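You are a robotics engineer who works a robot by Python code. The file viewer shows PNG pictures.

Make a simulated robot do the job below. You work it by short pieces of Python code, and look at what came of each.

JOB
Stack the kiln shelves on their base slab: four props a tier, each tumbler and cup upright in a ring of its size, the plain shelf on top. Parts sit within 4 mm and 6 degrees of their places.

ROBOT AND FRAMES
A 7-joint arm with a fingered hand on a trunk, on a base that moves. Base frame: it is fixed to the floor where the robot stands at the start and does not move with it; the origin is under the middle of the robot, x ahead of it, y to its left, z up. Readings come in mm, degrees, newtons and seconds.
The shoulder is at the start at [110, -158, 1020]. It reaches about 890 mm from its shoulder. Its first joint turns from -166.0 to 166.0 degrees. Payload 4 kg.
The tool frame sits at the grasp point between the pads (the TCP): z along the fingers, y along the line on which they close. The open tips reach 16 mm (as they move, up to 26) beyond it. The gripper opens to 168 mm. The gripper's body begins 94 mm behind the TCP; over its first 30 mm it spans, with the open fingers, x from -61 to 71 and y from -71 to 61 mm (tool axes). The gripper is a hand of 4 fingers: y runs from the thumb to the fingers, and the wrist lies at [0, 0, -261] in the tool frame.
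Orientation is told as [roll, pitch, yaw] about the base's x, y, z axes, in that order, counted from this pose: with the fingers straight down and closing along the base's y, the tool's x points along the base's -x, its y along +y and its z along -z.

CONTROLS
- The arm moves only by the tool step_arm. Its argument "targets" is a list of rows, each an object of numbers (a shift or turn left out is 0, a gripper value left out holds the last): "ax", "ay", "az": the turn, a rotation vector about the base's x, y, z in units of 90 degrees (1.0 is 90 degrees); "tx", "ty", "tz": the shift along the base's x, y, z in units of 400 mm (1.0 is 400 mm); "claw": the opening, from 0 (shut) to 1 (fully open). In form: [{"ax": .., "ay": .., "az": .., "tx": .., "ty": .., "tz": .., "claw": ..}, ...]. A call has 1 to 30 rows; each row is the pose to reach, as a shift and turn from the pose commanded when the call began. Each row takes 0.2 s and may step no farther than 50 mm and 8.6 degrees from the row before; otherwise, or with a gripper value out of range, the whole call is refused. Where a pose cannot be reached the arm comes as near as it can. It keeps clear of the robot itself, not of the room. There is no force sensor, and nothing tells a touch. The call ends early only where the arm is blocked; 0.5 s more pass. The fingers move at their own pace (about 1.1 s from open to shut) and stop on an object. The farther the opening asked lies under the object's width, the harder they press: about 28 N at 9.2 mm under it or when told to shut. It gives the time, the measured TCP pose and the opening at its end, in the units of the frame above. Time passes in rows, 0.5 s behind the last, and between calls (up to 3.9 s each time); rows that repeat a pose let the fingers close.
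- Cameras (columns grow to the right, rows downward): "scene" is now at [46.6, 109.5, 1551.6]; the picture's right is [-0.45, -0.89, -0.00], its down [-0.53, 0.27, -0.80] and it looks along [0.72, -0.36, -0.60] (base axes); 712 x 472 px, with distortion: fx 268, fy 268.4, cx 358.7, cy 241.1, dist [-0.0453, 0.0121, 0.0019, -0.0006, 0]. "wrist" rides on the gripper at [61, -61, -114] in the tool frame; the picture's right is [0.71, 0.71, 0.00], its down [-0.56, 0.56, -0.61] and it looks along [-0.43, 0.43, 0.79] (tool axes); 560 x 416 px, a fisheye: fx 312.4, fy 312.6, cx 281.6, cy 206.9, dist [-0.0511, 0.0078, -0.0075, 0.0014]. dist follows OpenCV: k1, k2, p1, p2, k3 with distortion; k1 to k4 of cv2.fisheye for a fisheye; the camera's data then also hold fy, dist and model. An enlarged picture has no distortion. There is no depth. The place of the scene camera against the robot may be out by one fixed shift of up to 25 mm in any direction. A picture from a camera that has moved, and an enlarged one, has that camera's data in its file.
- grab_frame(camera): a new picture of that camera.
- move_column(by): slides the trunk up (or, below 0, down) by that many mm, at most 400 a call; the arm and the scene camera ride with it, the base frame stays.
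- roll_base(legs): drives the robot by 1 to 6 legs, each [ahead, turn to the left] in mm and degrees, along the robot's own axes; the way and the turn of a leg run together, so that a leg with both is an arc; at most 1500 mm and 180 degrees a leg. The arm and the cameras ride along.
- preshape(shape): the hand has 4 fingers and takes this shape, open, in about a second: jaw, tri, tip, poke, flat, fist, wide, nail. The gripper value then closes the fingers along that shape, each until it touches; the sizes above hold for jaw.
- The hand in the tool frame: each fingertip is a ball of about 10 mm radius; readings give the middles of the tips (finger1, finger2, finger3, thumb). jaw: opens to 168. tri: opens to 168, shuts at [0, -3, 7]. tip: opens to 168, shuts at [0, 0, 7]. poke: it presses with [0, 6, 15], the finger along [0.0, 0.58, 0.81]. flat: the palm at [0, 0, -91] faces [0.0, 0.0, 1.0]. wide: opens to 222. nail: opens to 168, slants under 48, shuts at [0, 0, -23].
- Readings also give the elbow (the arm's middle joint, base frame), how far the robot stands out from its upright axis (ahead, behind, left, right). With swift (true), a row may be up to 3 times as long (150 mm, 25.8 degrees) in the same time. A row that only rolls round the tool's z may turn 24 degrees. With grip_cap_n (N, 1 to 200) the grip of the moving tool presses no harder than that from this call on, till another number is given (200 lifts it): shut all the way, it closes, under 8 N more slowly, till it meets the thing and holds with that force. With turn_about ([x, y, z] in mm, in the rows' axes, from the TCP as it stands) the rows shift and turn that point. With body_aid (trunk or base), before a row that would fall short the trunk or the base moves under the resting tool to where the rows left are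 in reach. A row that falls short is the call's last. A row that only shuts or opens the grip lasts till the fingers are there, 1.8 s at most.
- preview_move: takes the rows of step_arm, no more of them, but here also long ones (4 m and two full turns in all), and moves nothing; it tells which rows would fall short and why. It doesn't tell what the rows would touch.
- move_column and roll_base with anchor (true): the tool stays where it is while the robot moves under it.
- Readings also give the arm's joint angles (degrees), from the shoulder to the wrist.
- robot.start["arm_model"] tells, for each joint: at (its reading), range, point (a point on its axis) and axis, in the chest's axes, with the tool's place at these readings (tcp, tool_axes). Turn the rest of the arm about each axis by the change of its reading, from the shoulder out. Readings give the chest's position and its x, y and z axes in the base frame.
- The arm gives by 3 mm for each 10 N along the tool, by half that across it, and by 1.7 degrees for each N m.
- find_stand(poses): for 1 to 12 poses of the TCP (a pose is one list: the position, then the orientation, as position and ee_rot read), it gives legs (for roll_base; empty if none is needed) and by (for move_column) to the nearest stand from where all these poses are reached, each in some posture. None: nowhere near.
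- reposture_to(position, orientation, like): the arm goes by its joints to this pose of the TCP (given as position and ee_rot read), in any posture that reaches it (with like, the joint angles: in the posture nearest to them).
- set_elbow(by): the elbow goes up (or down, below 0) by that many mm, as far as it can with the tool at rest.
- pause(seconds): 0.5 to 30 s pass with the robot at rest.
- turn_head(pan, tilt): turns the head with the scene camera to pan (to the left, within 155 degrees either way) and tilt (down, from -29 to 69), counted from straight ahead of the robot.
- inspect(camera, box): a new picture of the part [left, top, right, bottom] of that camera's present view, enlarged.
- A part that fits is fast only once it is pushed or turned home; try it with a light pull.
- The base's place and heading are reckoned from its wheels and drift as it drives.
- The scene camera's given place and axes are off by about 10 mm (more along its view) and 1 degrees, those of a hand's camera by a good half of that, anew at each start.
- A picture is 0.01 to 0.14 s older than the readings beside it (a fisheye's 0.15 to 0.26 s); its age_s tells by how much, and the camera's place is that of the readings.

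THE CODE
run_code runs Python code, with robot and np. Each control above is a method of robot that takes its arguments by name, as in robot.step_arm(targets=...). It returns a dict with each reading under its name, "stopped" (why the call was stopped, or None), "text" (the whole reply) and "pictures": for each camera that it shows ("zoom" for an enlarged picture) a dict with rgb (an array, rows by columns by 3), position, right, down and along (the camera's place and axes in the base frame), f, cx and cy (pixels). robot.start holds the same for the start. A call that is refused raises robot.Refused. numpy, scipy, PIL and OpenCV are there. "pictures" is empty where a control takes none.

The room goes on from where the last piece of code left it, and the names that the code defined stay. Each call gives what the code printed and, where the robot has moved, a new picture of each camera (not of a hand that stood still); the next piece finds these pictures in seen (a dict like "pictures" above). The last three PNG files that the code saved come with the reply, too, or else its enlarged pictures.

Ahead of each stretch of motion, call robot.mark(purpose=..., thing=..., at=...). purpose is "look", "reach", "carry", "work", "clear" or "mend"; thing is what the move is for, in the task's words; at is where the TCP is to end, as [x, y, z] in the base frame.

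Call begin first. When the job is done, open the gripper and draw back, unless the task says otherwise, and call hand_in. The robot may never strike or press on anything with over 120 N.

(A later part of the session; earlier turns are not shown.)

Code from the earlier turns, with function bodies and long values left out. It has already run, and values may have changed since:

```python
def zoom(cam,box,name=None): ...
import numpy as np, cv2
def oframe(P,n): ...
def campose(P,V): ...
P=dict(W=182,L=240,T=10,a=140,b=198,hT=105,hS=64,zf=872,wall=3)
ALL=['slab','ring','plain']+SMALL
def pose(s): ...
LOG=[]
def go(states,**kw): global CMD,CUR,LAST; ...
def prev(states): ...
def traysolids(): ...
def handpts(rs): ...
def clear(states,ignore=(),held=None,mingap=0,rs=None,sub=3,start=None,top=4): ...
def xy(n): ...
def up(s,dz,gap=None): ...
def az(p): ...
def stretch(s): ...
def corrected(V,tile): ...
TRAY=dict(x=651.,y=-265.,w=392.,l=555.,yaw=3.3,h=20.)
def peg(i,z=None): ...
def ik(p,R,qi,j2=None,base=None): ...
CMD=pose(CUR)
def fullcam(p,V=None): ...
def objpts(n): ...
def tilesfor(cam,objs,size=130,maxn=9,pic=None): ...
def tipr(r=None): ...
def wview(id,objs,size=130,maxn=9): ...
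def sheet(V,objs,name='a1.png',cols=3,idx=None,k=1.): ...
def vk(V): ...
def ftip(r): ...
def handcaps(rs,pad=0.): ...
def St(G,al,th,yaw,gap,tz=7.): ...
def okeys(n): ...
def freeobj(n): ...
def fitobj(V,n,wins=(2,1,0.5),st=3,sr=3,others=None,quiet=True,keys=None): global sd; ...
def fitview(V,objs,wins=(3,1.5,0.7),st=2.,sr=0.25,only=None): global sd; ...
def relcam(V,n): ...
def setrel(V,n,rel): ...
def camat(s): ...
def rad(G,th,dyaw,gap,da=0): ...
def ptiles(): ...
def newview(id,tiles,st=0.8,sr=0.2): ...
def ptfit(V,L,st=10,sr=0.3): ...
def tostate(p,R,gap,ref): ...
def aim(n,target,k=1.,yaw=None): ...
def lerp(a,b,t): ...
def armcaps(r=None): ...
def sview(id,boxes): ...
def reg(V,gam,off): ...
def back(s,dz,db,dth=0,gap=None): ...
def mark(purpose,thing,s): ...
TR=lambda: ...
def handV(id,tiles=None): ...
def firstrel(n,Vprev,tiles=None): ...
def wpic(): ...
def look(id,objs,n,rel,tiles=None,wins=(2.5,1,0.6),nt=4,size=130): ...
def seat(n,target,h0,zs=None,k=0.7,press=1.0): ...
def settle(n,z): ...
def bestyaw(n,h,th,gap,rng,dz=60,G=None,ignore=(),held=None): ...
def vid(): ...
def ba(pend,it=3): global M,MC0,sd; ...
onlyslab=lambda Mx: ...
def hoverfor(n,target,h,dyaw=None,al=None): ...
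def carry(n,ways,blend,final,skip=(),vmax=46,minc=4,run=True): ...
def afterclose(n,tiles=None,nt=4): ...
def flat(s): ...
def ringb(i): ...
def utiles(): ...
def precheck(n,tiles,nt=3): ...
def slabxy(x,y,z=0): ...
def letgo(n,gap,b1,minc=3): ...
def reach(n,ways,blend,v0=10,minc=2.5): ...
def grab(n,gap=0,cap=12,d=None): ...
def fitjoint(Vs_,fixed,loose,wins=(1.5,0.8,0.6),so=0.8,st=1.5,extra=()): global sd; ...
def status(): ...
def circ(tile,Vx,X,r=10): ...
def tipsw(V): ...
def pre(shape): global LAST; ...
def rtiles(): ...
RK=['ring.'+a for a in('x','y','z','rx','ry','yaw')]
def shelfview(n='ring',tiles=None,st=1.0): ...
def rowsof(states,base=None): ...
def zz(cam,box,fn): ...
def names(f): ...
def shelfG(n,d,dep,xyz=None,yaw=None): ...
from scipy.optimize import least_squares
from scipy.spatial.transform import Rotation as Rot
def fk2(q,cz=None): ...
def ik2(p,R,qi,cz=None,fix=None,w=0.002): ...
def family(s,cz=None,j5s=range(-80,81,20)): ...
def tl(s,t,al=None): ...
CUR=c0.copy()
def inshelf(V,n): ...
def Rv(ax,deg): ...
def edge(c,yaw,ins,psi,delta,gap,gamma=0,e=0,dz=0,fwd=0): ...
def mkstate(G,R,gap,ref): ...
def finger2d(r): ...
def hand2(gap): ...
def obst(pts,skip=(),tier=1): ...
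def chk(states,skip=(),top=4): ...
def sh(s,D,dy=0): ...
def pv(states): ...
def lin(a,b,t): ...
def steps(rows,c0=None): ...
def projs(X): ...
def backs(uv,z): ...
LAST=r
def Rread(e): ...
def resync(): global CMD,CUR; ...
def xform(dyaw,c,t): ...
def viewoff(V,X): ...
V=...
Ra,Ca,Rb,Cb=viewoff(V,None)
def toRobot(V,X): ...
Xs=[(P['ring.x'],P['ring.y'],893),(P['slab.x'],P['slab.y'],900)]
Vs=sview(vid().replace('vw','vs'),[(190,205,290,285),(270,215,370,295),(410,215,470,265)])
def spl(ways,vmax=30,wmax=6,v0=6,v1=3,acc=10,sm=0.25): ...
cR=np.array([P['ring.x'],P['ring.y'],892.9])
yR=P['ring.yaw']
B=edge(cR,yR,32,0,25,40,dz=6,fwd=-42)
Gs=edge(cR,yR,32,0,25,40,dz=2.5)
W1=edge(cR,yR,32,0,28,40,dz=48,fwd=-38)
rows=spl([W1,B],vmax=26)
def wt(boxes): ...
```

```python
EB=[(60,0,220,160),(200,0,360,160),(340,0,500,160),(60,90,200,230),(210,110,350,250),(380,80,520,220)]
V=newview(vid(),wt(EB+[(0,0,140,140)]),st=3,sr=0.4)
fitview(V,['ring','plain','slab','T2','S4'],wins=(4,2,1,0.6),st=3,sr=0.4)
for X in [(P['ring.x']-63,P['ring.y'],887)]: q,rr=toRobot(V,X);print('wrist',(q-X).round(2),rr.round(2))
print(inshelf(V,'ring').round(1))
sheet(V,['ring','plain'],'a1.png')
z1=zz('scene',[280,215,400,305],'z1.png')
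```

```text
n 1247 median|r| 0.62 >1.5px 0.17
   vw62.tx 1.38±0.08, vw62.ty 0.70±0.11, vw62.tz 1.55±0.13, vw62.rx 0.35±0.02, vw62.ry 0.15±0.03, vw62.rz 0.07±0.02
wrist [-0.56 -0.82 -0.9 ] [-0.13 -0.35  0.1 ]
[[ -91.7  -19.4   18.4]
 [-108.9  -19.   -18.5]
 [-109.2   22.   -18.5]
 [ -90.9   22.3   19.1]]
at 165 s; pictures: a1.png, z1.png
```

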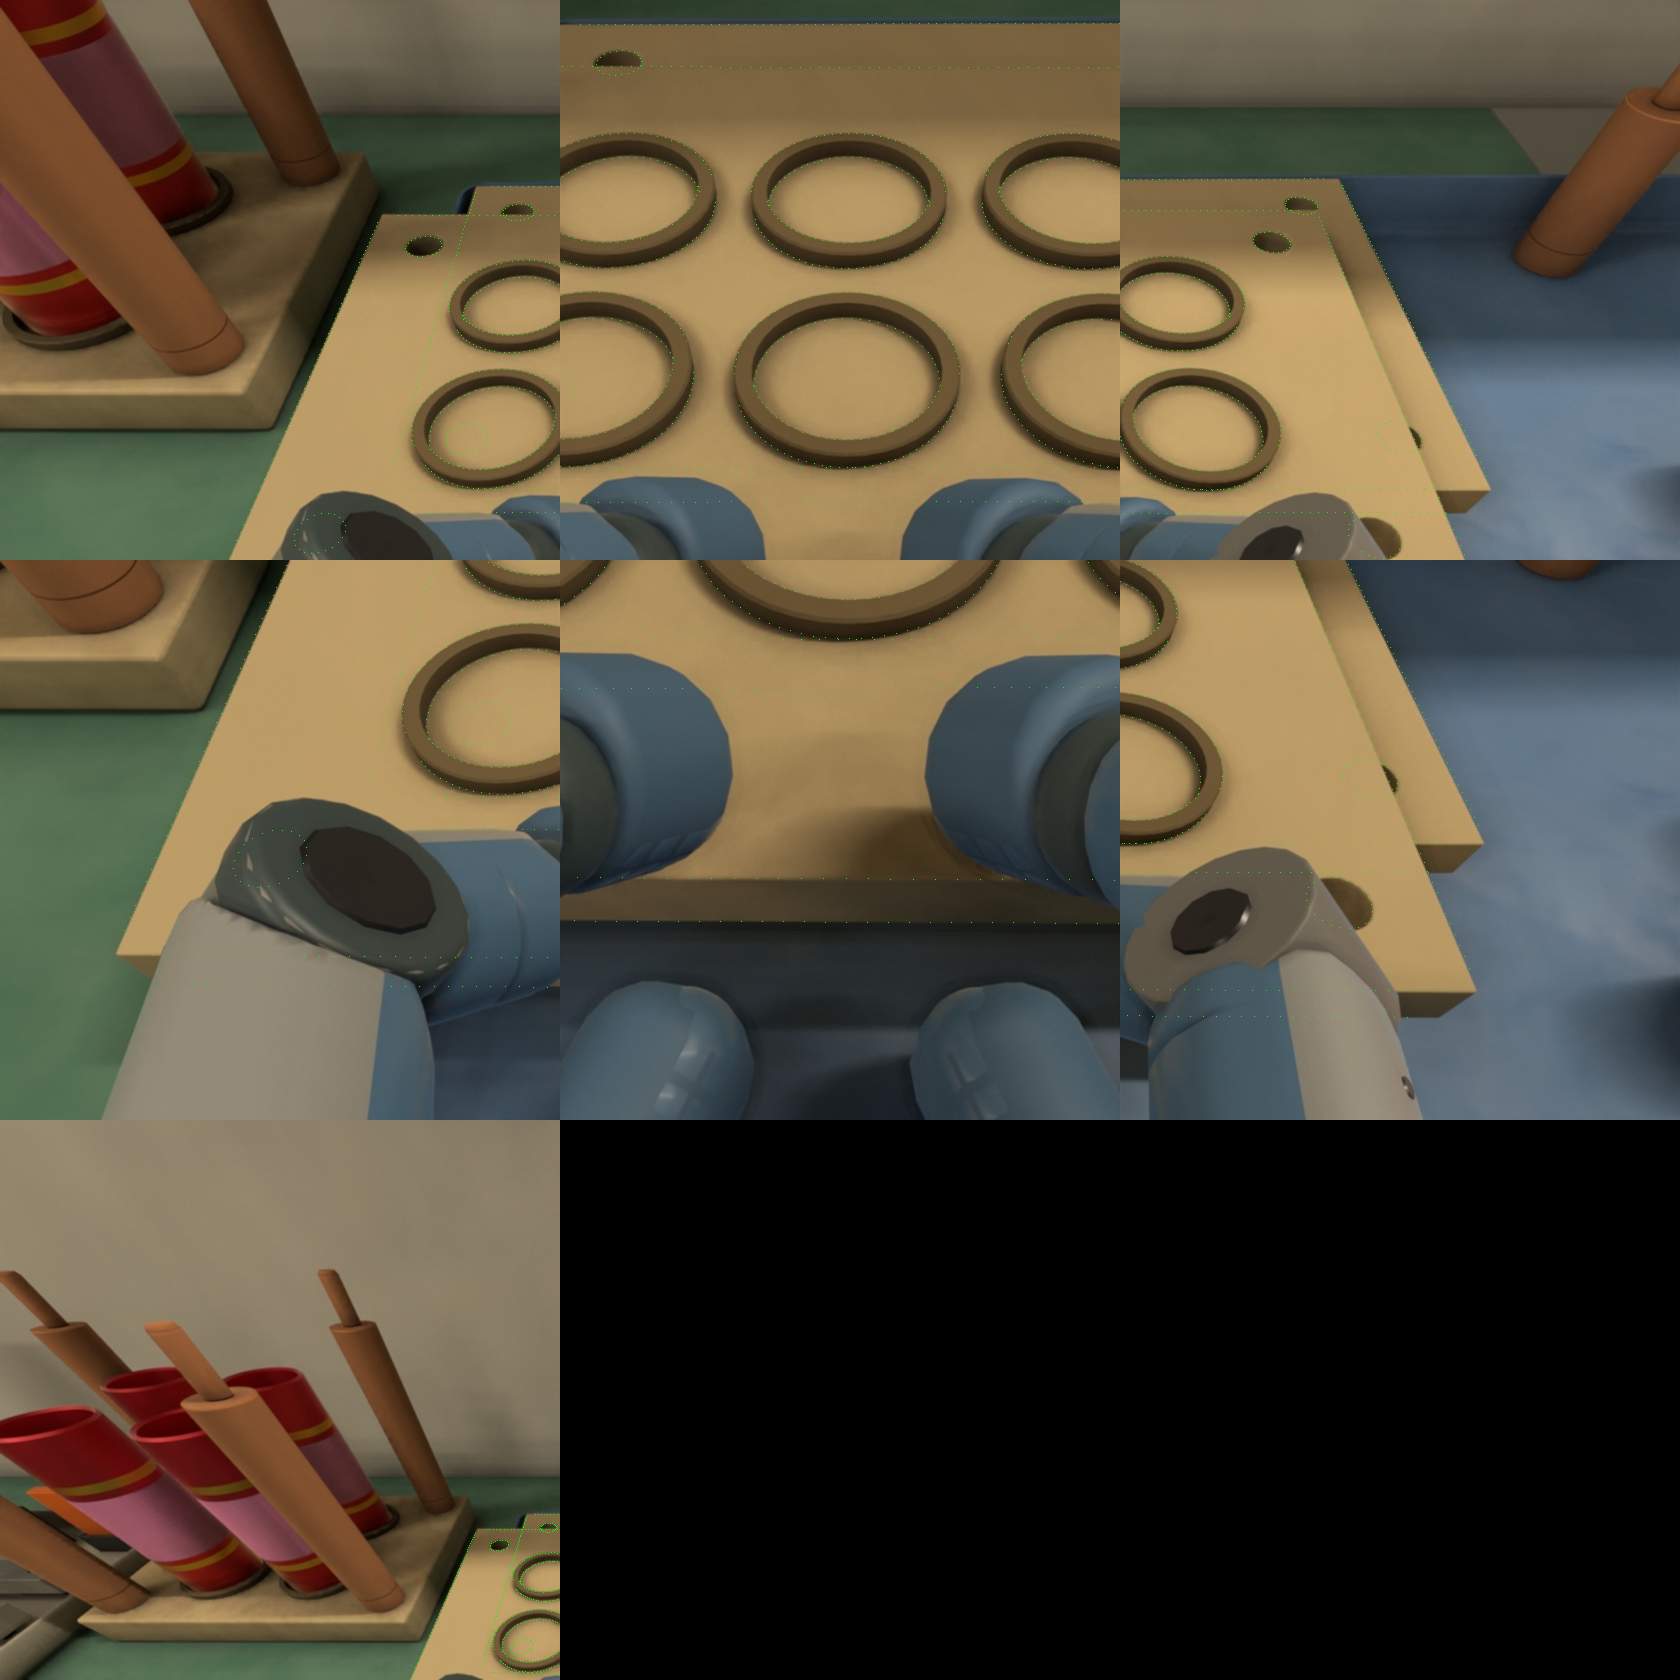

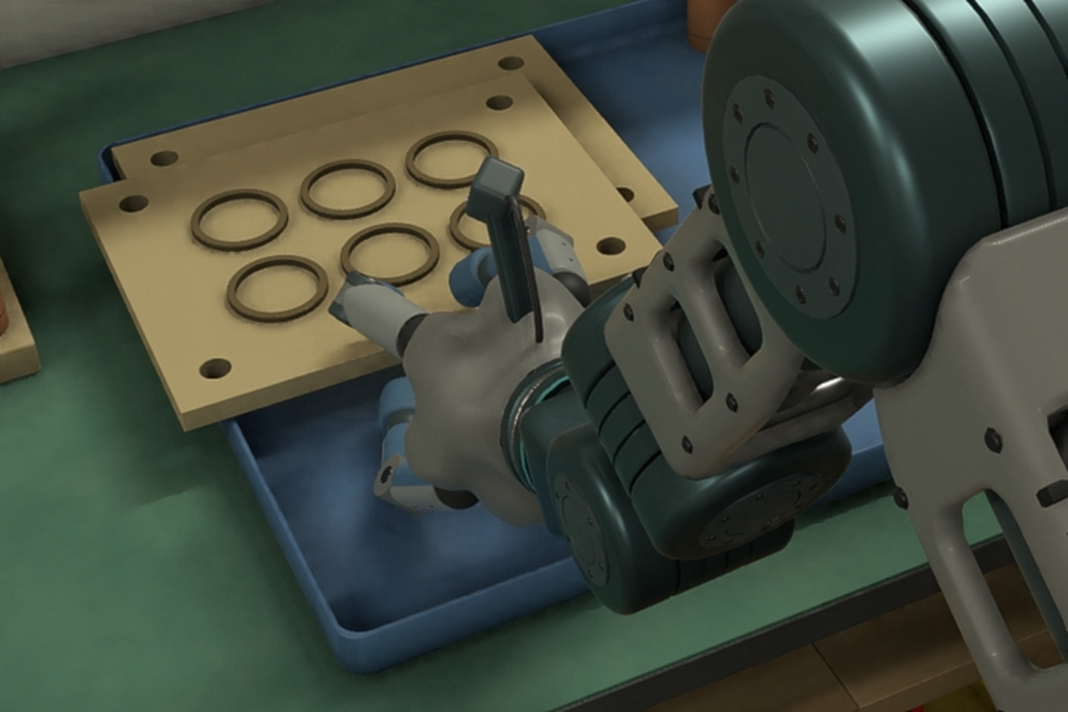

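```python
Rs=Rv([0,0,1],yR)
def mv(s,d,gap=None):
    s=s.copy();s[:3]+=d
    if gap is not None: s[6]=gap
    return s
s0=CUR.copy()
rows=[mv(s0,Rs@np.array(d)) for d in [(1,-1,-3.5),(6,-1.5,-5),(18,-1.5,-5),(31,-1.5,-5),(39.5,-1.5,-5),(39.5,-1.5,-5)]]
go(rows)
V=newview(vid(),wt(EB[:3]+[(20,60,160,200),(400,60,540,200),(210,130,350,270)]),st=3,sr=0.4)
fitview(V,['plain','slab','T2','S4','ring'],wins=(4,2,1,0.6),st=3,sr=0.4)
print(inshelf(V,'ring').round(1))
sheet(V,['ring','plain'],'a1.png')
```

```text
t 166.3 stopped None | cmd [610.43 -94.32 891.03] | read-cmd [ 1.47  1.62 -0.83] [-0.13 -0.06  0.22] | fk-cmd [-125.78 -266.64  277.65] [-70.94  -7.89  30.06]
   gap 38.8 [[29.0, 0.3, 7.4], [-0.1, 28.8, 7.4], [-29.1, -0.1, 7.1], [0.2, -29.9, 7.8]] q [47.6, -48.5, 51.7, 99.4, 0.5, -36.1, 135.4] chest z 1099.8
   NOTE ["joints allow a turn about the tool's z of: [40.0, -310.0]"]
n 891 median|r| 0.48 >1.5px 0.13
   vw63.tx -3.11±0.07, vw63.ty 2.17±0.13, vw63.tz -0.12±0.14, vw63.rx 0.15±0.02, vw63.ry -0.04±0.03, vw63.rz 0.23±0.03
[[-55.6 -19.6  13. ]
 [-72.8 -19.2 -23.9]
 [-73.1  21.7 -23.8]
 [-54.8  22.1  13.8]]
at 166 s; pictures: scene, wrist, a1.png
```

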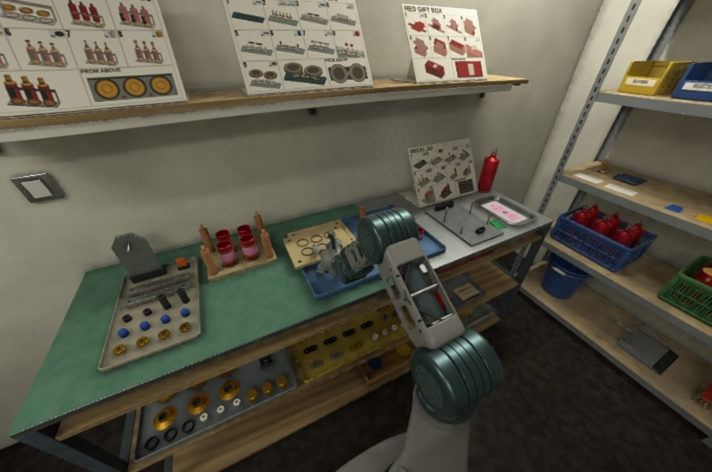

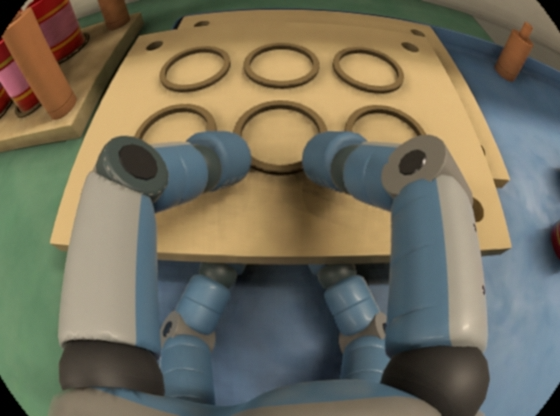

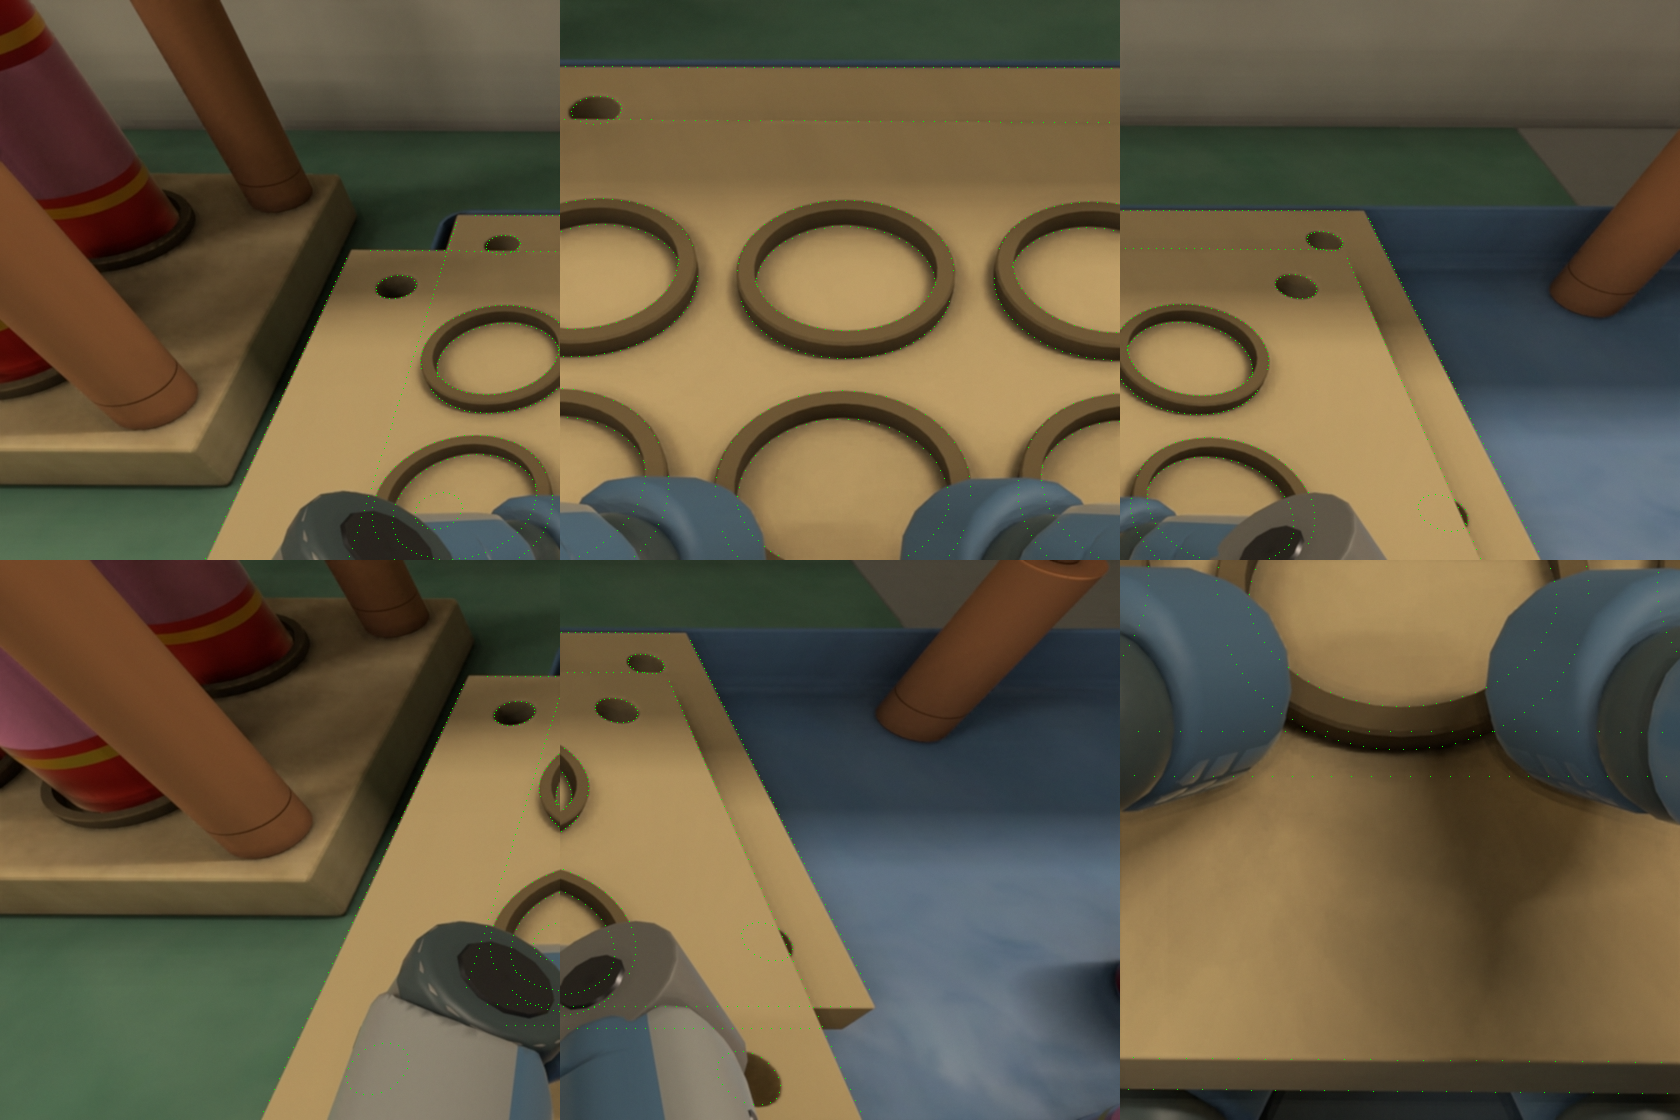

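```python
s=CUR.copy();s[6]=0
r=go([s],grip_cap_n=200)
def eview(n,objs,boxes=None,wins=(4,2,1,0.6),st=2.5,sr=0.3,fit=True,w2=(4,2,1,0.6)):
    V=newview(vid(),wt(boxes or (EB[:3]+[(20,60,160,200),(400,60,540,200),(210,130,350,270)])),st=st,sr=sr)
    if objs: fitview(V,objs,wins=wins,st=st,sr=sr)
    if fit: fitobj(V,n,wins=w2,keys=[n+k for k in('.x','.y','.z','.rx','.ry','.yaw')])
    return V
V=eview('ring',['plain','slab','T2','S4'])
print(inshelf(V,'ring').round(1))
z1=zz('scene',[280,215,400,305],'z1.png')
```

```text
t 167.5 stopped None | cmd [610.43 -94.32 891.03] | read-cmd [1.67 0.32 1.07] [-0.04 -0.95  0.22] | fk-cmd [-123.78 -266.25  278.66] [-70.85  -8.63  29.19]
   gap 24.0 [[19.1, 0.0, 4.4], [0.5, 22.0, 6.5], [-22.4, -0.4, 5.6], [0.3, -19.3, 6.3]] q [47.7, -48.8, 52.0, 99.7, 0.6, -37.6, 135.5] chest z 1099.8
   NOTE ["joints allow a turn about the tool's z of: [40.0, -310.0]"]
n 476 median|r| 0.38 >1.5px 0.17
   vw64.tx 4.20±0.15, vw64.ty 1.72±0.34, vw64.tz 1.05±0.23, vw64.rx 0.01±0.03, vw64.ry 0.97±0.05, vw64.rz 0.24±0.04
n 512 median|r| 0.3 >1.5px 0.05
   ring.x 683.44±0.08, ring.y -89.45±0.06, ring.z 893.09±0.06, ring.rx 0.05±0.04, ring.ry 0.14±0.05, ring.yaw 2.83±0.06
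[[-58.4 -12.4   9.2]
 [-68.5 -14.9 -17.8]
 [-69.6  17.2 -17.7]
 [-56.6  14.5   8.7]]
at 167 s; pictures: scene, wrist, z1.png
```

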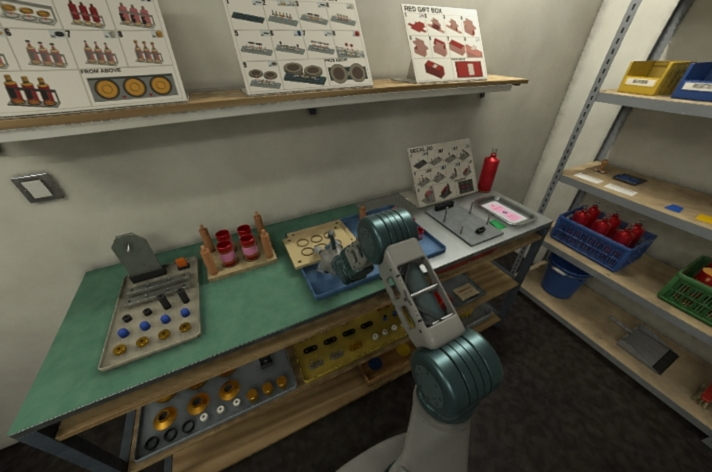

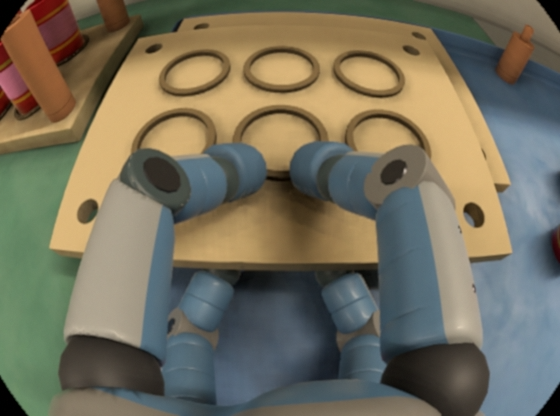

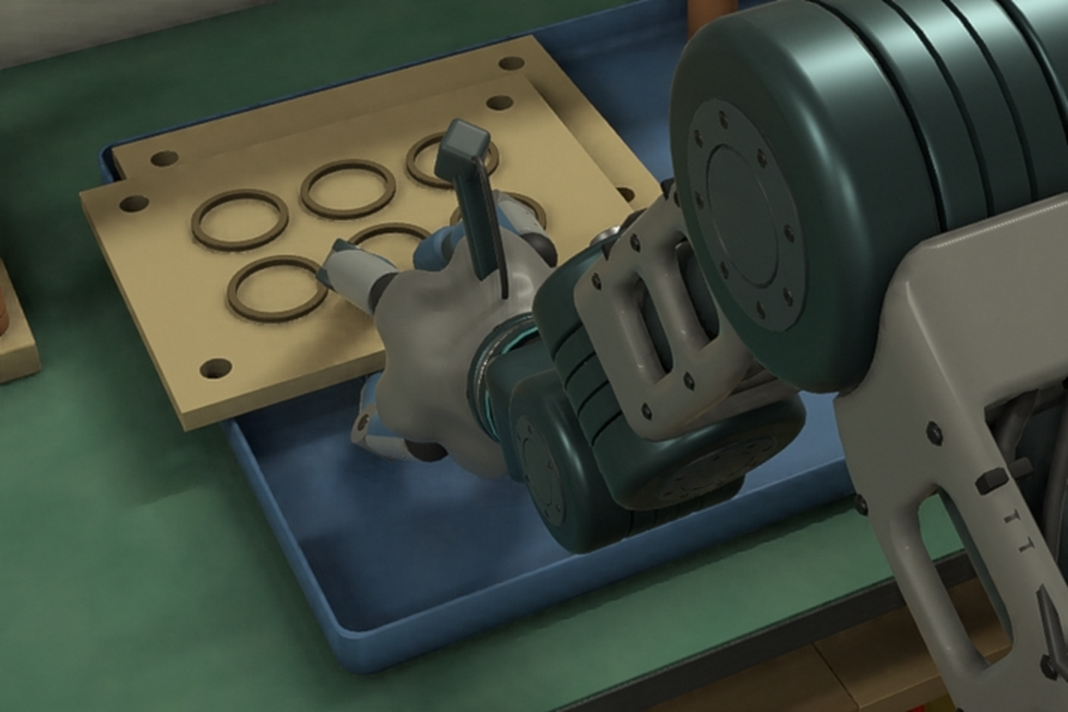

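```python
nom=edge(cR,yR,32,0,25,0);off=CUR[:3]-nom[:3];print(off,CUR[3:6]-nom[3:6])
def lift(g,d):
    s=edge(cR,yR,32,0,d,0,gamma=g);s[:3]+=off;return s
us=[.05,.16,.32,.5,.68,.85,.96,1,1,1]
rows=np.array([lift(17*t,25-33*t) for t in us])
print(steps(rows),chk([mv(s,0,22) for s in rows],skip=('ring',)),pv(rows))
robot.mark(purpose='carry',thing='ringed kiln shelf',at=pose(edge(np.array([P['slab.x'],P['slab.y'],988]),P['slab.yaw'],32,0,0,0))[0].round(1).tolist())
r=go(rows)
z1=zz('scene',[275,200,395,290],'z1.png')
```

```text
[-2.42 -1.63  1.  ] [0. 0. 0.]
(np.float64(8.096099523813958), np.float64(2.8800000160047157)) [('floor', (7.9, 0)), ('S1', (9.4, 1)), ('plain', (16.4, 2)), ('C5', (163.8, 7))] every row is in reach
t 170.8 stopped None | cmd [618.46 -93.91 935.11] | read-cmd [0.14 0.61 0.59] [0.12 0.38 0.  ] | fk-cmd [-115.08 -291.93  274.83] [-73.7   -3.52   4.81]
   gap 24.0 [[14.7, 0.2, 4.5], [-0.7, 18.2, 2.8], [-17.8, 0.0, 4.0], [0.3, -15.3, 5.3]] q [51.0, -53.5, 55.2, 99.3, 3.4, -55.1, 138.2] chest z 1100.3
   NOTE ["joints allow a turn about the tool's z of: [80.0, -310.0]"]
at 171 s; pictures: scene, wrist, z1.png
```

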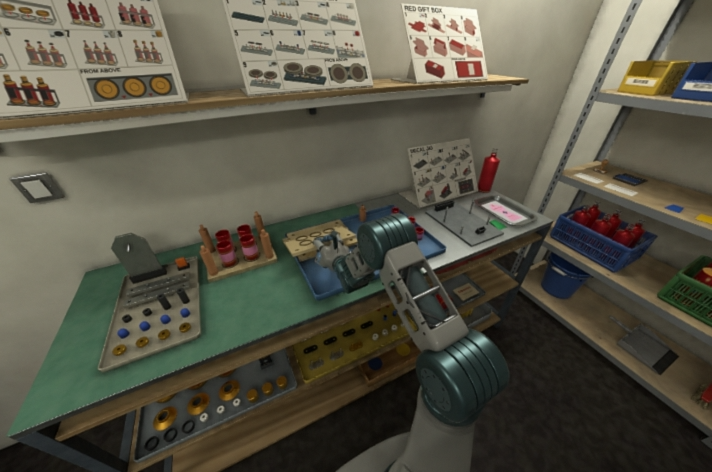

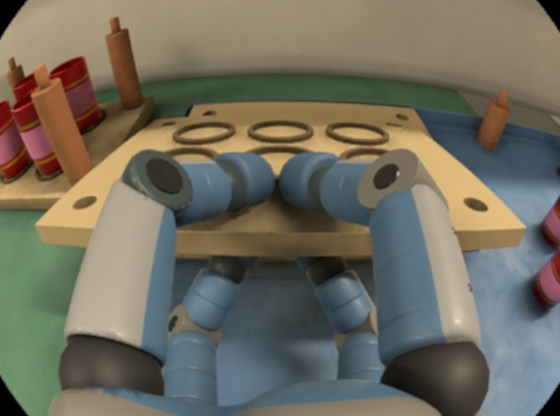

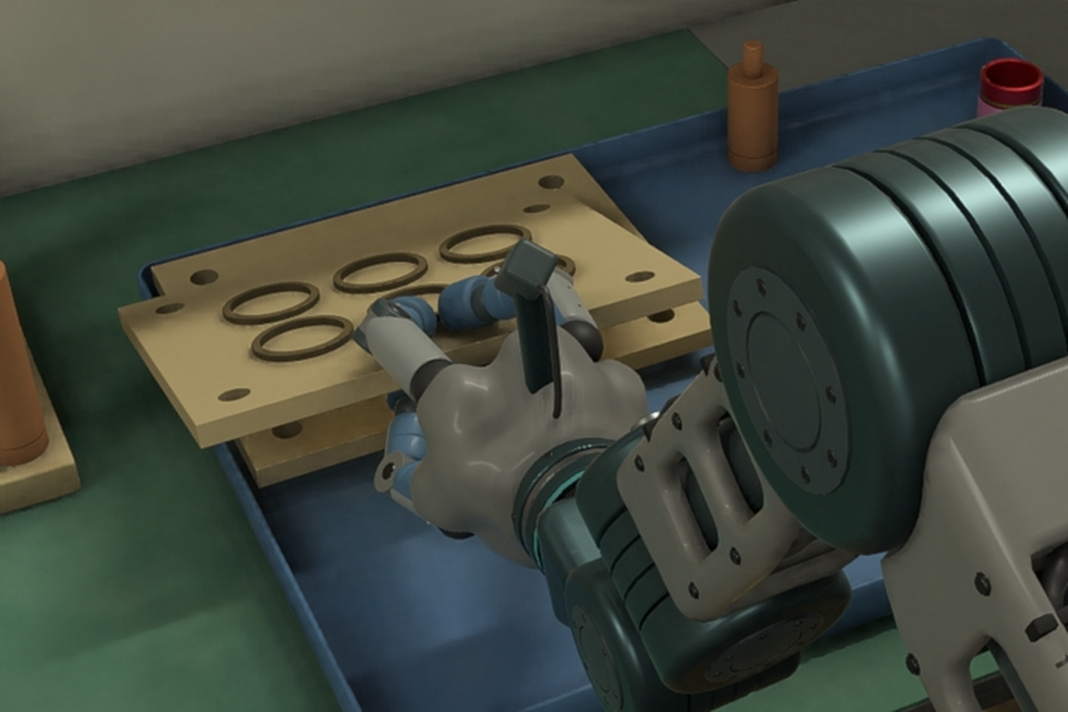

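```python
def setpose(n,R,t):
    yaw=np.degrees(np.arctan2(R[1,0]-R[0,1],R[0,0]+R[1,1]))
    def f(v):
        Q=dict(P);Q[n+'.rx'],Q[n+'.ry'],Q[n+'.yaw']=v
        return Rot.from_matrix(oframe(Q,n)[0].T@R).as_rotvec()
    v=least_squares(f,[0,0,yaw]).x
    P[n+'.rx'],P[n+'.ry'],P[n+'.yaw']=v;P[n+'.x'],P[n+'.y'],P[n+'.z']=t
def corners(n):
    R,t=oframe(P,n);return np.array([[x,y,-P['T']] for x in(-95,95) for y in(-125,125)])@R.T+t
Rs=Rv([0,0,1],yR);Rg=Rv([0,1,0],17);piv=np.array([95,0,-P['T']])
setpose('ring',Rs@Rg,cR+Rs@(piv+Rg@(-piv)))
HB=[(130,80,250,200),(220,80,340,200),(310,80,430,200),(20,150,140,270),(420,150,540,270),(200,170,360,290),(0,10,170,210),(430,70,560,200)]
V=eview('ring',['slab','T2','T3','S4','U1'],boxes=HB,w2=(6,4,2,1,0.6))
print(inshelf(V,'ring').round(1));print(corners('ring').round(1))
sheet(V,['ring','plain','slab','T2','T3','S4'],'a1.png')
```

```text
n 604 median|r| 0.34 >1.5px 0.1
   vw65.tx 3.25±0.22, vw65.ty 0.48±0.45, vw65.tz 0.07±0.42, vw65.rx 0.03±0.04, vw65.ry -0.11±0.08, vw65.rz 0.21±0.05
n 368 median|r| 0.31 >1.5px 0.1
   ring.x 691.13±0.11, ring.y -88.95±0.09, ring.z 919.72±0.07, ring.rx -0.82±0.04, ring.ry 16.77±0.03, ring.yaw 2.65±0.08
[[-65.2 -10.2   7.2]
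 [-63.7 -12.1 -16.4]
 [-62.8  12.9 -15.5]
 [-64.7  10.9   8. ]]
[[ 602.7 -218.2  936.1]
 [ 591.1   31.6  935.9]
 [ 784.4 -209.8  881.2]
 [ 772.8   39.9  881. ]]
at 171 s; pictures: a1.png
```

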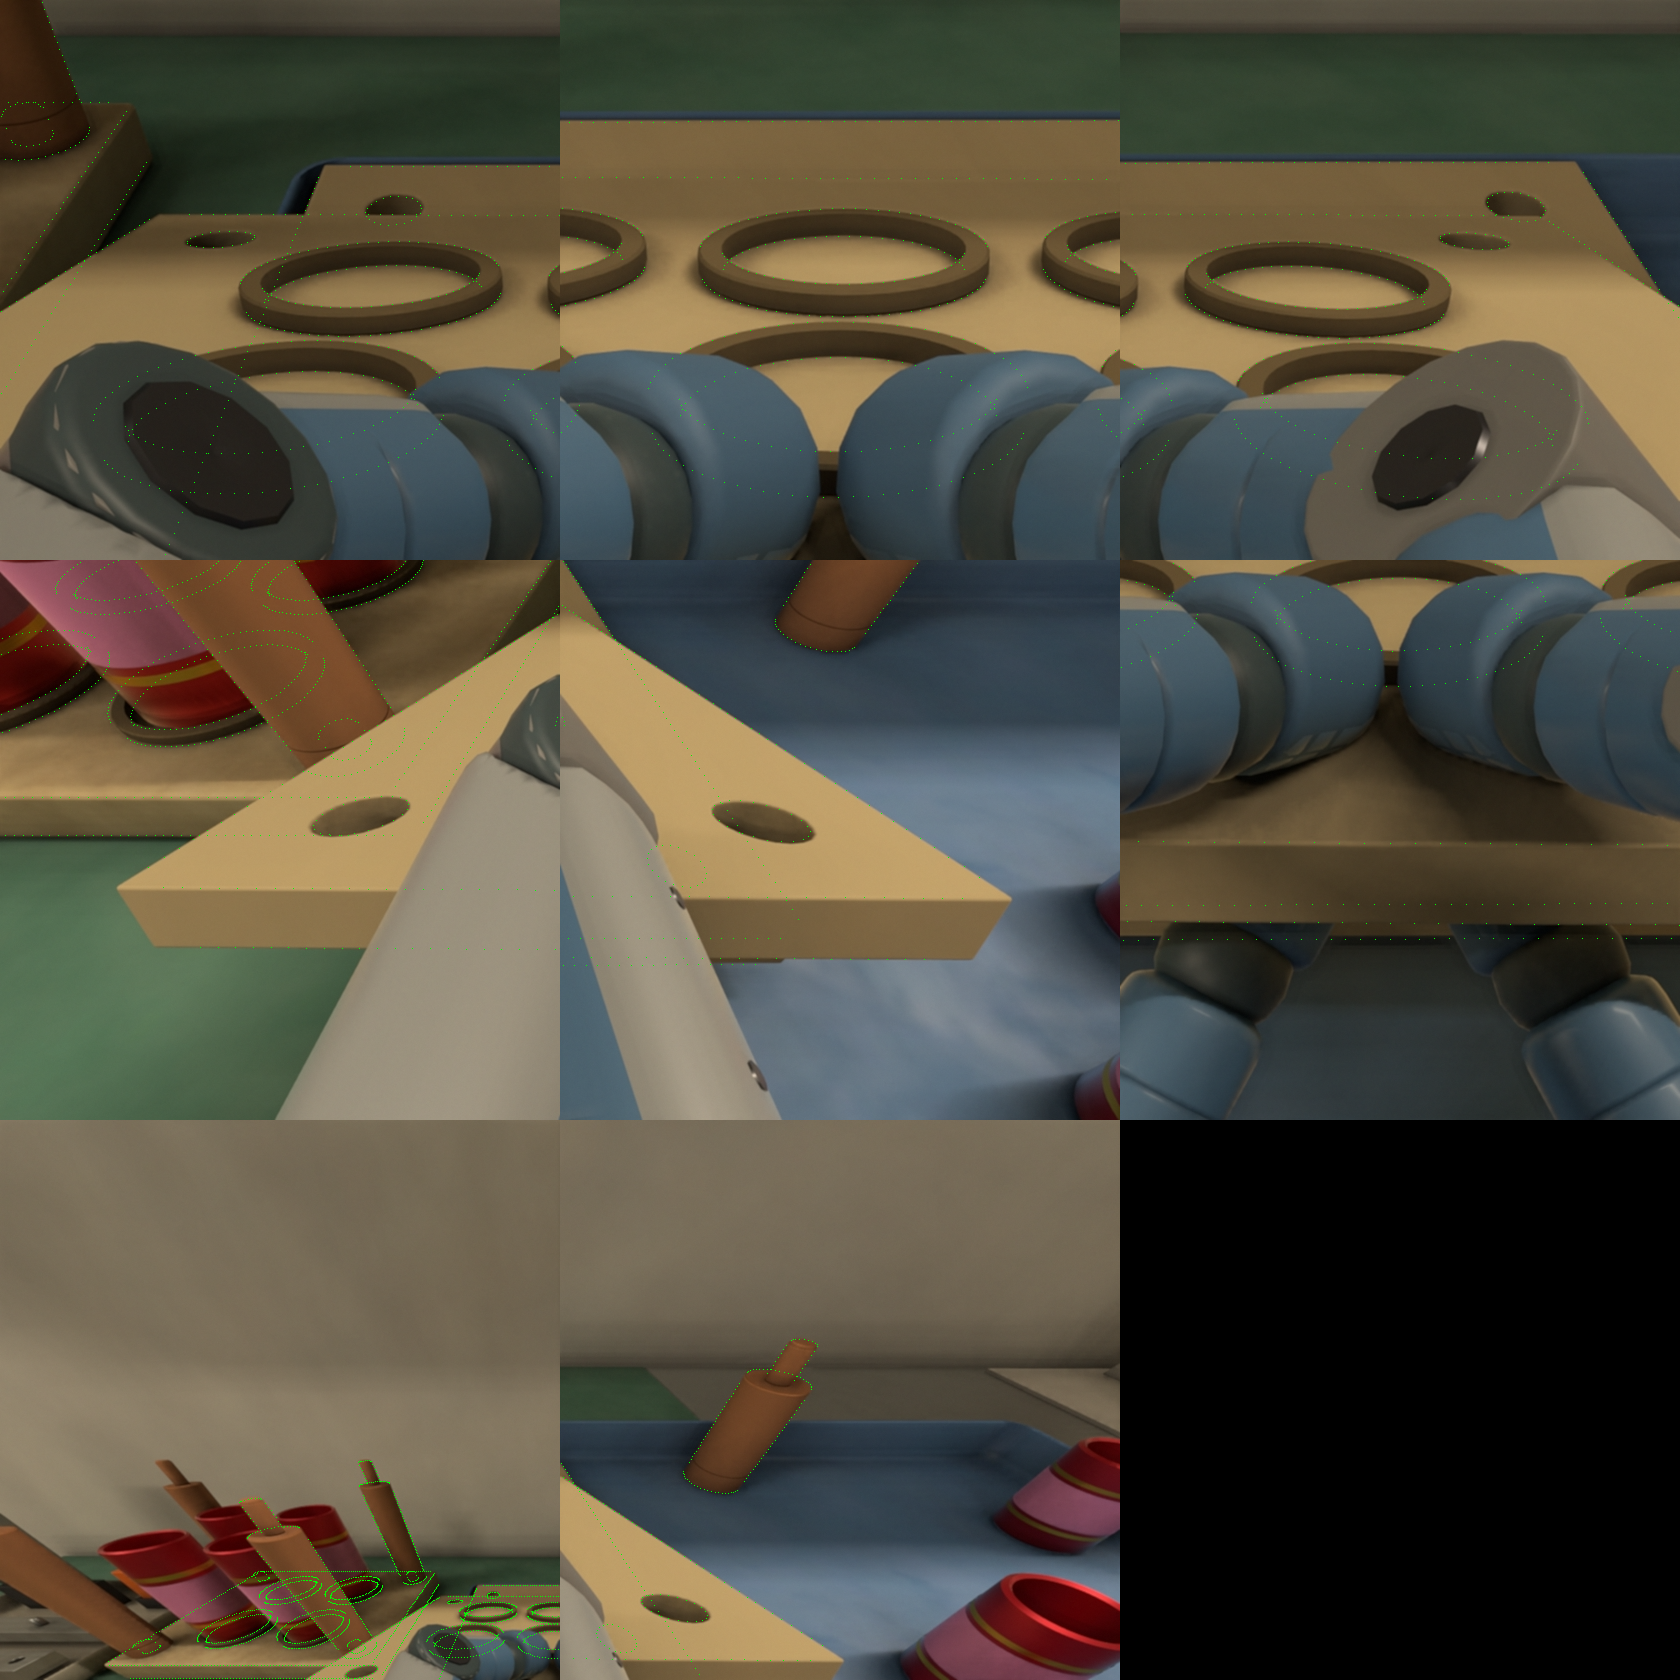

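```python
rows=np.array([lift(17+7*t,-8-13*t) for t in (.12,.38,.68,.92,1,1,1)])
print(steps(rows),chk([mv(s,0,14) for s in rows],skip=('ring',)),pv(rows))
REL=relcam(V,'ring')
r=go(rows)
V=newview(vid(),wt(HB),st=2.5,sr=0.3)
R1_,t1_=oframe(P,'ring')
setrel(V,'ring',REL)
fitview(V,['slab','T2','T3','S4','U1'],wins=(4,2,1,0.6),st=2.5,sr=0.3)
z1=zz('scene',[275,200,395,290],'z1.png')
setrel(V,'ring',REL)
sheet(V,['ring'],'a1.png')
```

```text
(np.float64(5.5846966928233135), np.float64(1.8000000090941546)) [('S1', (12.5, 0)), ('plain', (35.3, 0)), ('floor', (41.0, 0)), ('C5', (166.2, 2))] every row is in reach
t 172.8 stopped None | cmd [625.79 -93.53 952.2 ] | read-cmd [0.11 0.63 0.3 ] [-0.01  0.26 -0.03] | fk-cmd [-113.62 -308.81  274.81] [-73.59  -1.65  -4.99]
   gap 24.0 [[15.7, -0.5, 5.1], [-0.7, 18.2, 2.8], [-17.8, 0.0, 4.0], [0.7, -16.0, 5.2]] q [50.4, -53.0, 57.4, 97.7, 4.5, -61.8, 139.2] chest z 1100.3
   NOTE ["joints allow a turn about the tool's z of: [90.0, -310.0]"]
n 461 median|r| 0.28 >1.5px 0.08
   vw66.tx 3.61±0.23, vw66.ty 0.55±0.46, vw66.tz 0.30±0.44, vw66.rx 0.09±0.04, vw66.ry 0.01±0.09, vw66.rz 0.15±0.05
at 173 s; pictures: scene, wrist, z1.png, a1.png
```

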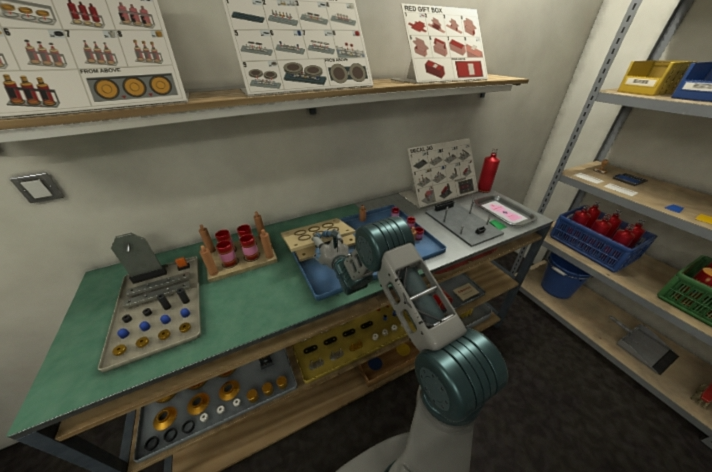

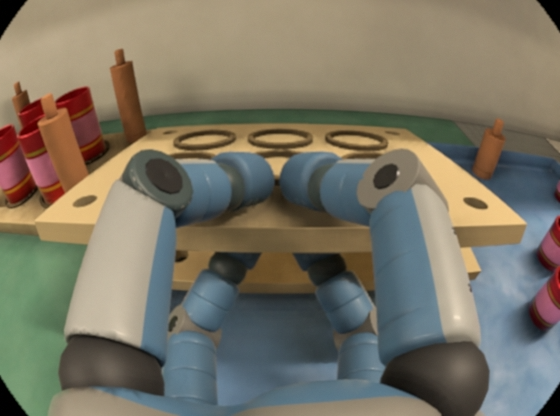

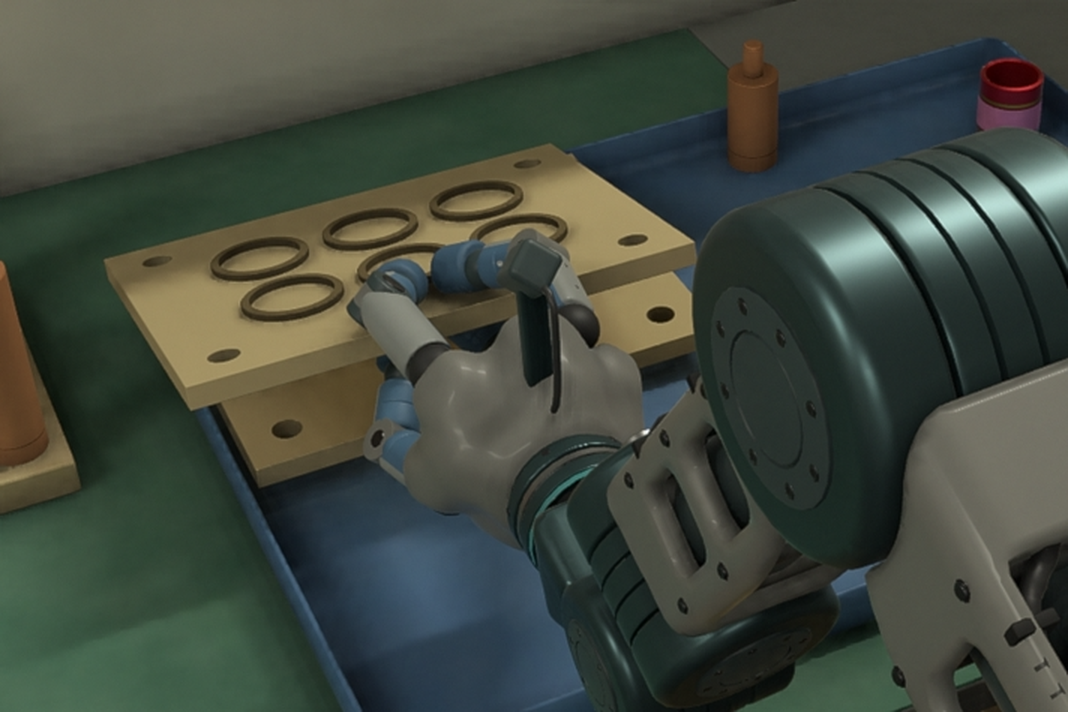

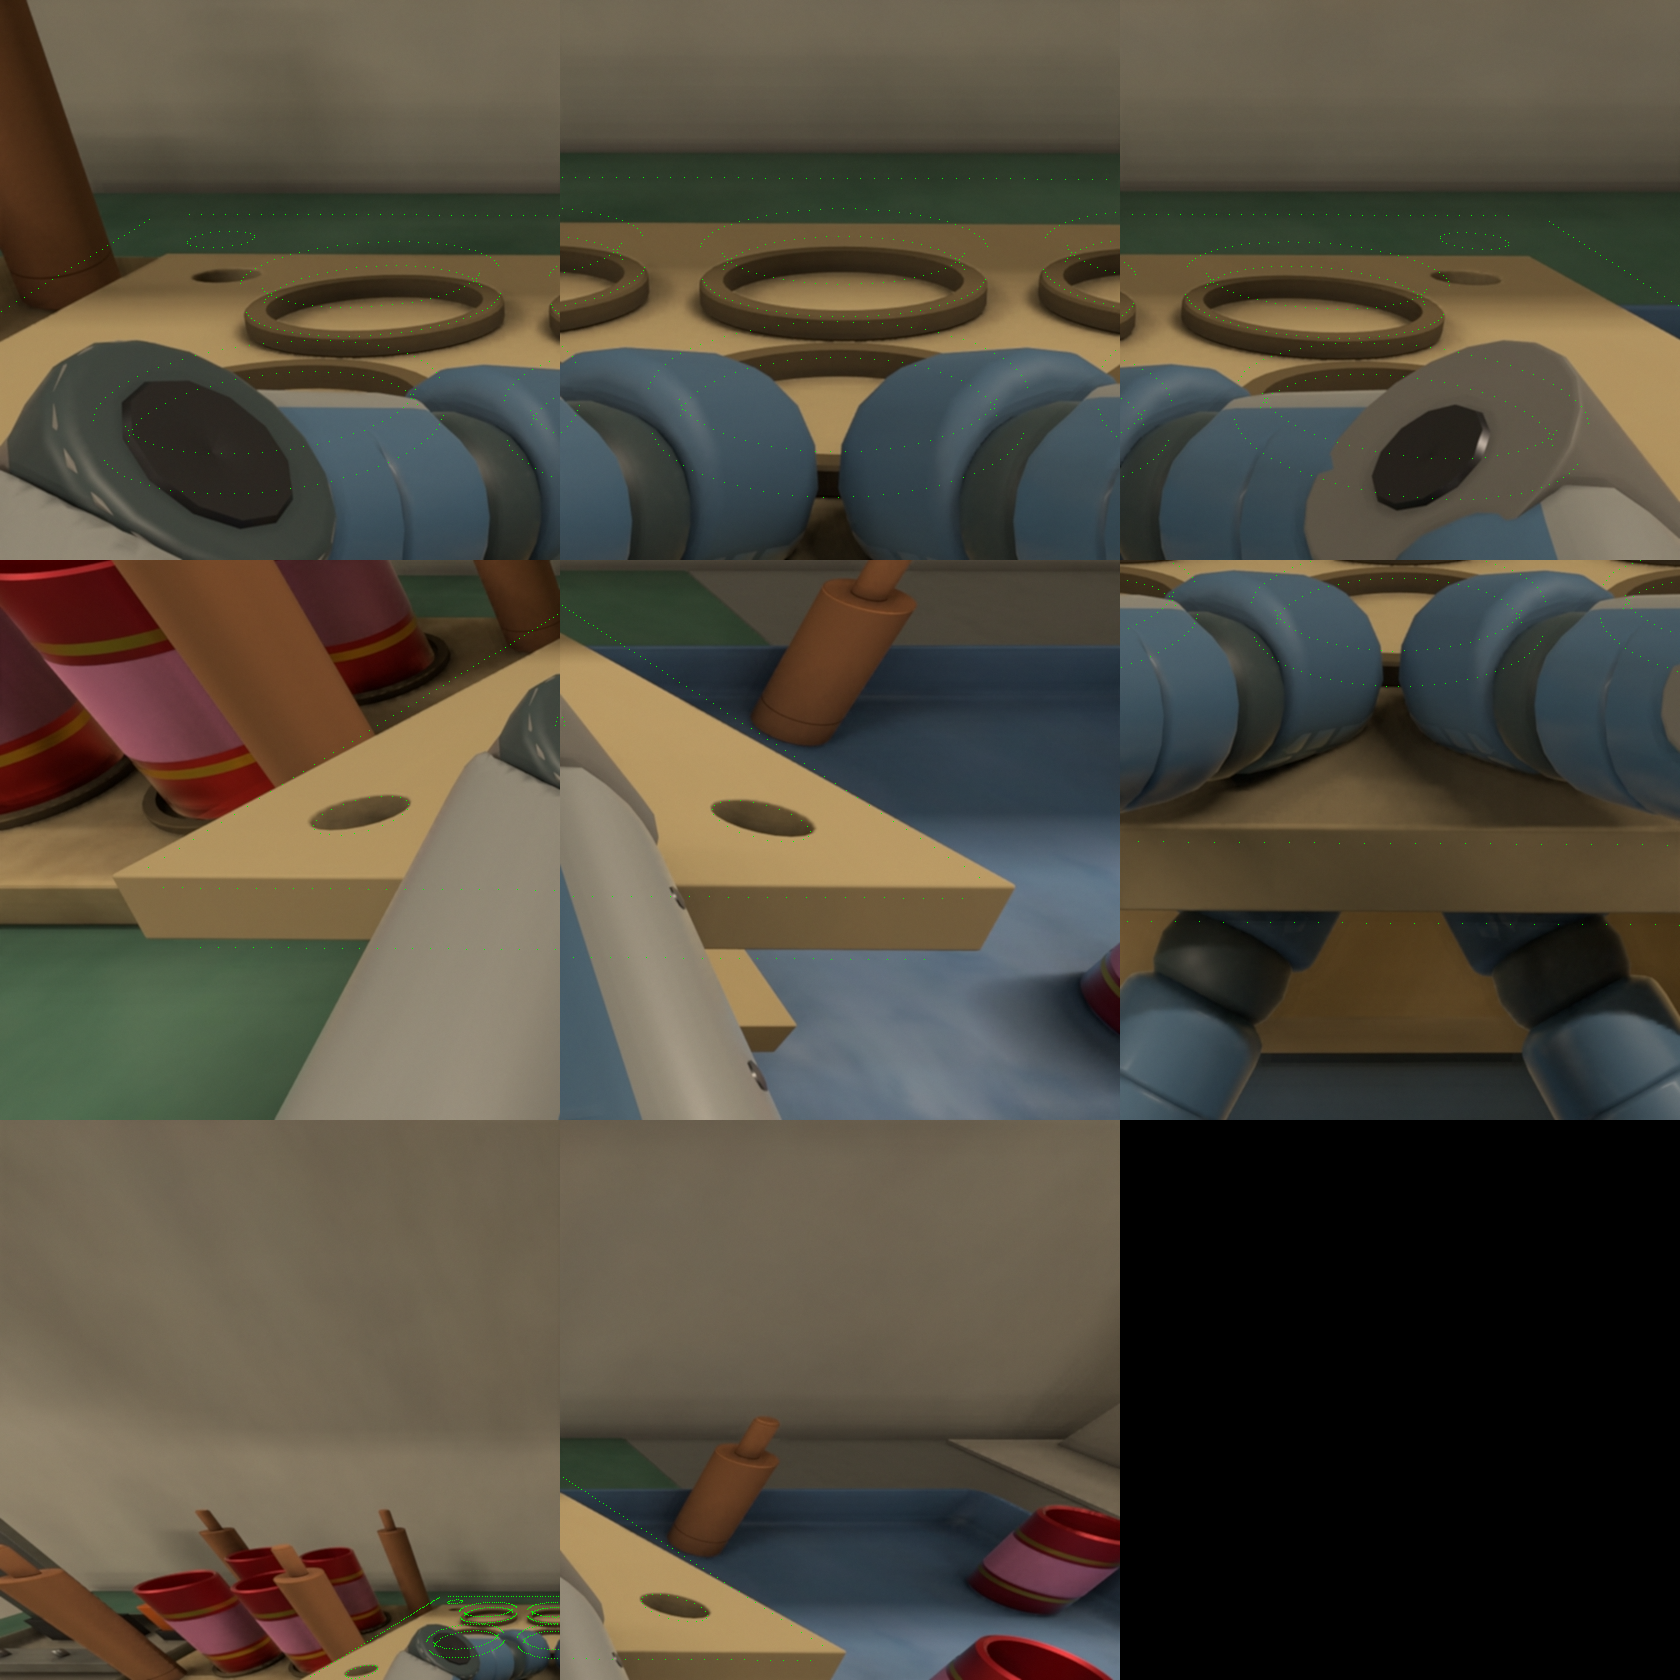

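```python
def droop(n,deg):
    R,t=oframe(P,n);piv=np.array([-63,0,-6]);R2=R@Rv([0,1,0],deg);setpose(n,R2,t+R@piv-R2@piv)
droop('ring',3.2)
fitobj(V,'ring',wins=(4,2,1,0.6),keys=RK)
REL=relcam(V,'ring')
print(inshelf(V,'ring').round(1));print(corners('ring').round(1));print(CUR, 'droop vs hand',P['ring.ry']-(90-CUR[4]))
Vs=sview(vid().replace('vw','vs'),[(190,205,290,285),(270,205,370,285)])
fitview(Vs,['slab','T1','T2','T3','T4','U1','U2','U3','U4'],wins=(3,1.5,0.8),st=3,sr=0.2)
sv={k:P[k] for k in RK}
fitobj(Vs,'ring',wins=(3,1.5,0.8),keys=RK)
P.update(sv)
```

```text
n 314 median|r| 0.28 >1.5px 0.07
   ring.x 698.48±0.13, ring.y -88.62±0.12, ring.z 940.74±0.08, ring.rx -0.58±0.04, ring.ry 14.18±0.03, ring.yaw 2.77±0.10
[[-65.8 -10.6   8.1]
 [-63.2 -12.2 -16.7]
 [-62.3  12.7 -15.8]
 [-65.8  11.    8.4]]
[[ 609.6 -218.1  952.5]
 [ 597.6   31.7  953. ]
 [ 793.6 -209.1  905.9]
 [ 781.6   40.6  906.4]]
[ 632.77  -93.16  951.84    2.98   87.   -222.02    0.      7.  ] droop vs hand 11.188622164500584
n 1239 median|r| 0.2 >1.5px 0.05
   vs67.tx 1.29±0.88, vs67.ty 0.20±1.07, vs67.tz 0.40±1.29, vs67.rx -0.02±0.05, vs67.ry 0.01±0.07, vs67.rz 0.08±0.05
n 833 median|r| 0.19 >1.5px 0.03
   ring.x 698.81±1.04, ring.y -88.53±0.24, ring.z 940.68±0.73, ring.rx -0.56±0.07, ring.ry 14.18±0.07, ring.yaw 2.78±0.12
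at 173 s; pictures: 696_zoom.png, 697_zoom.png
```

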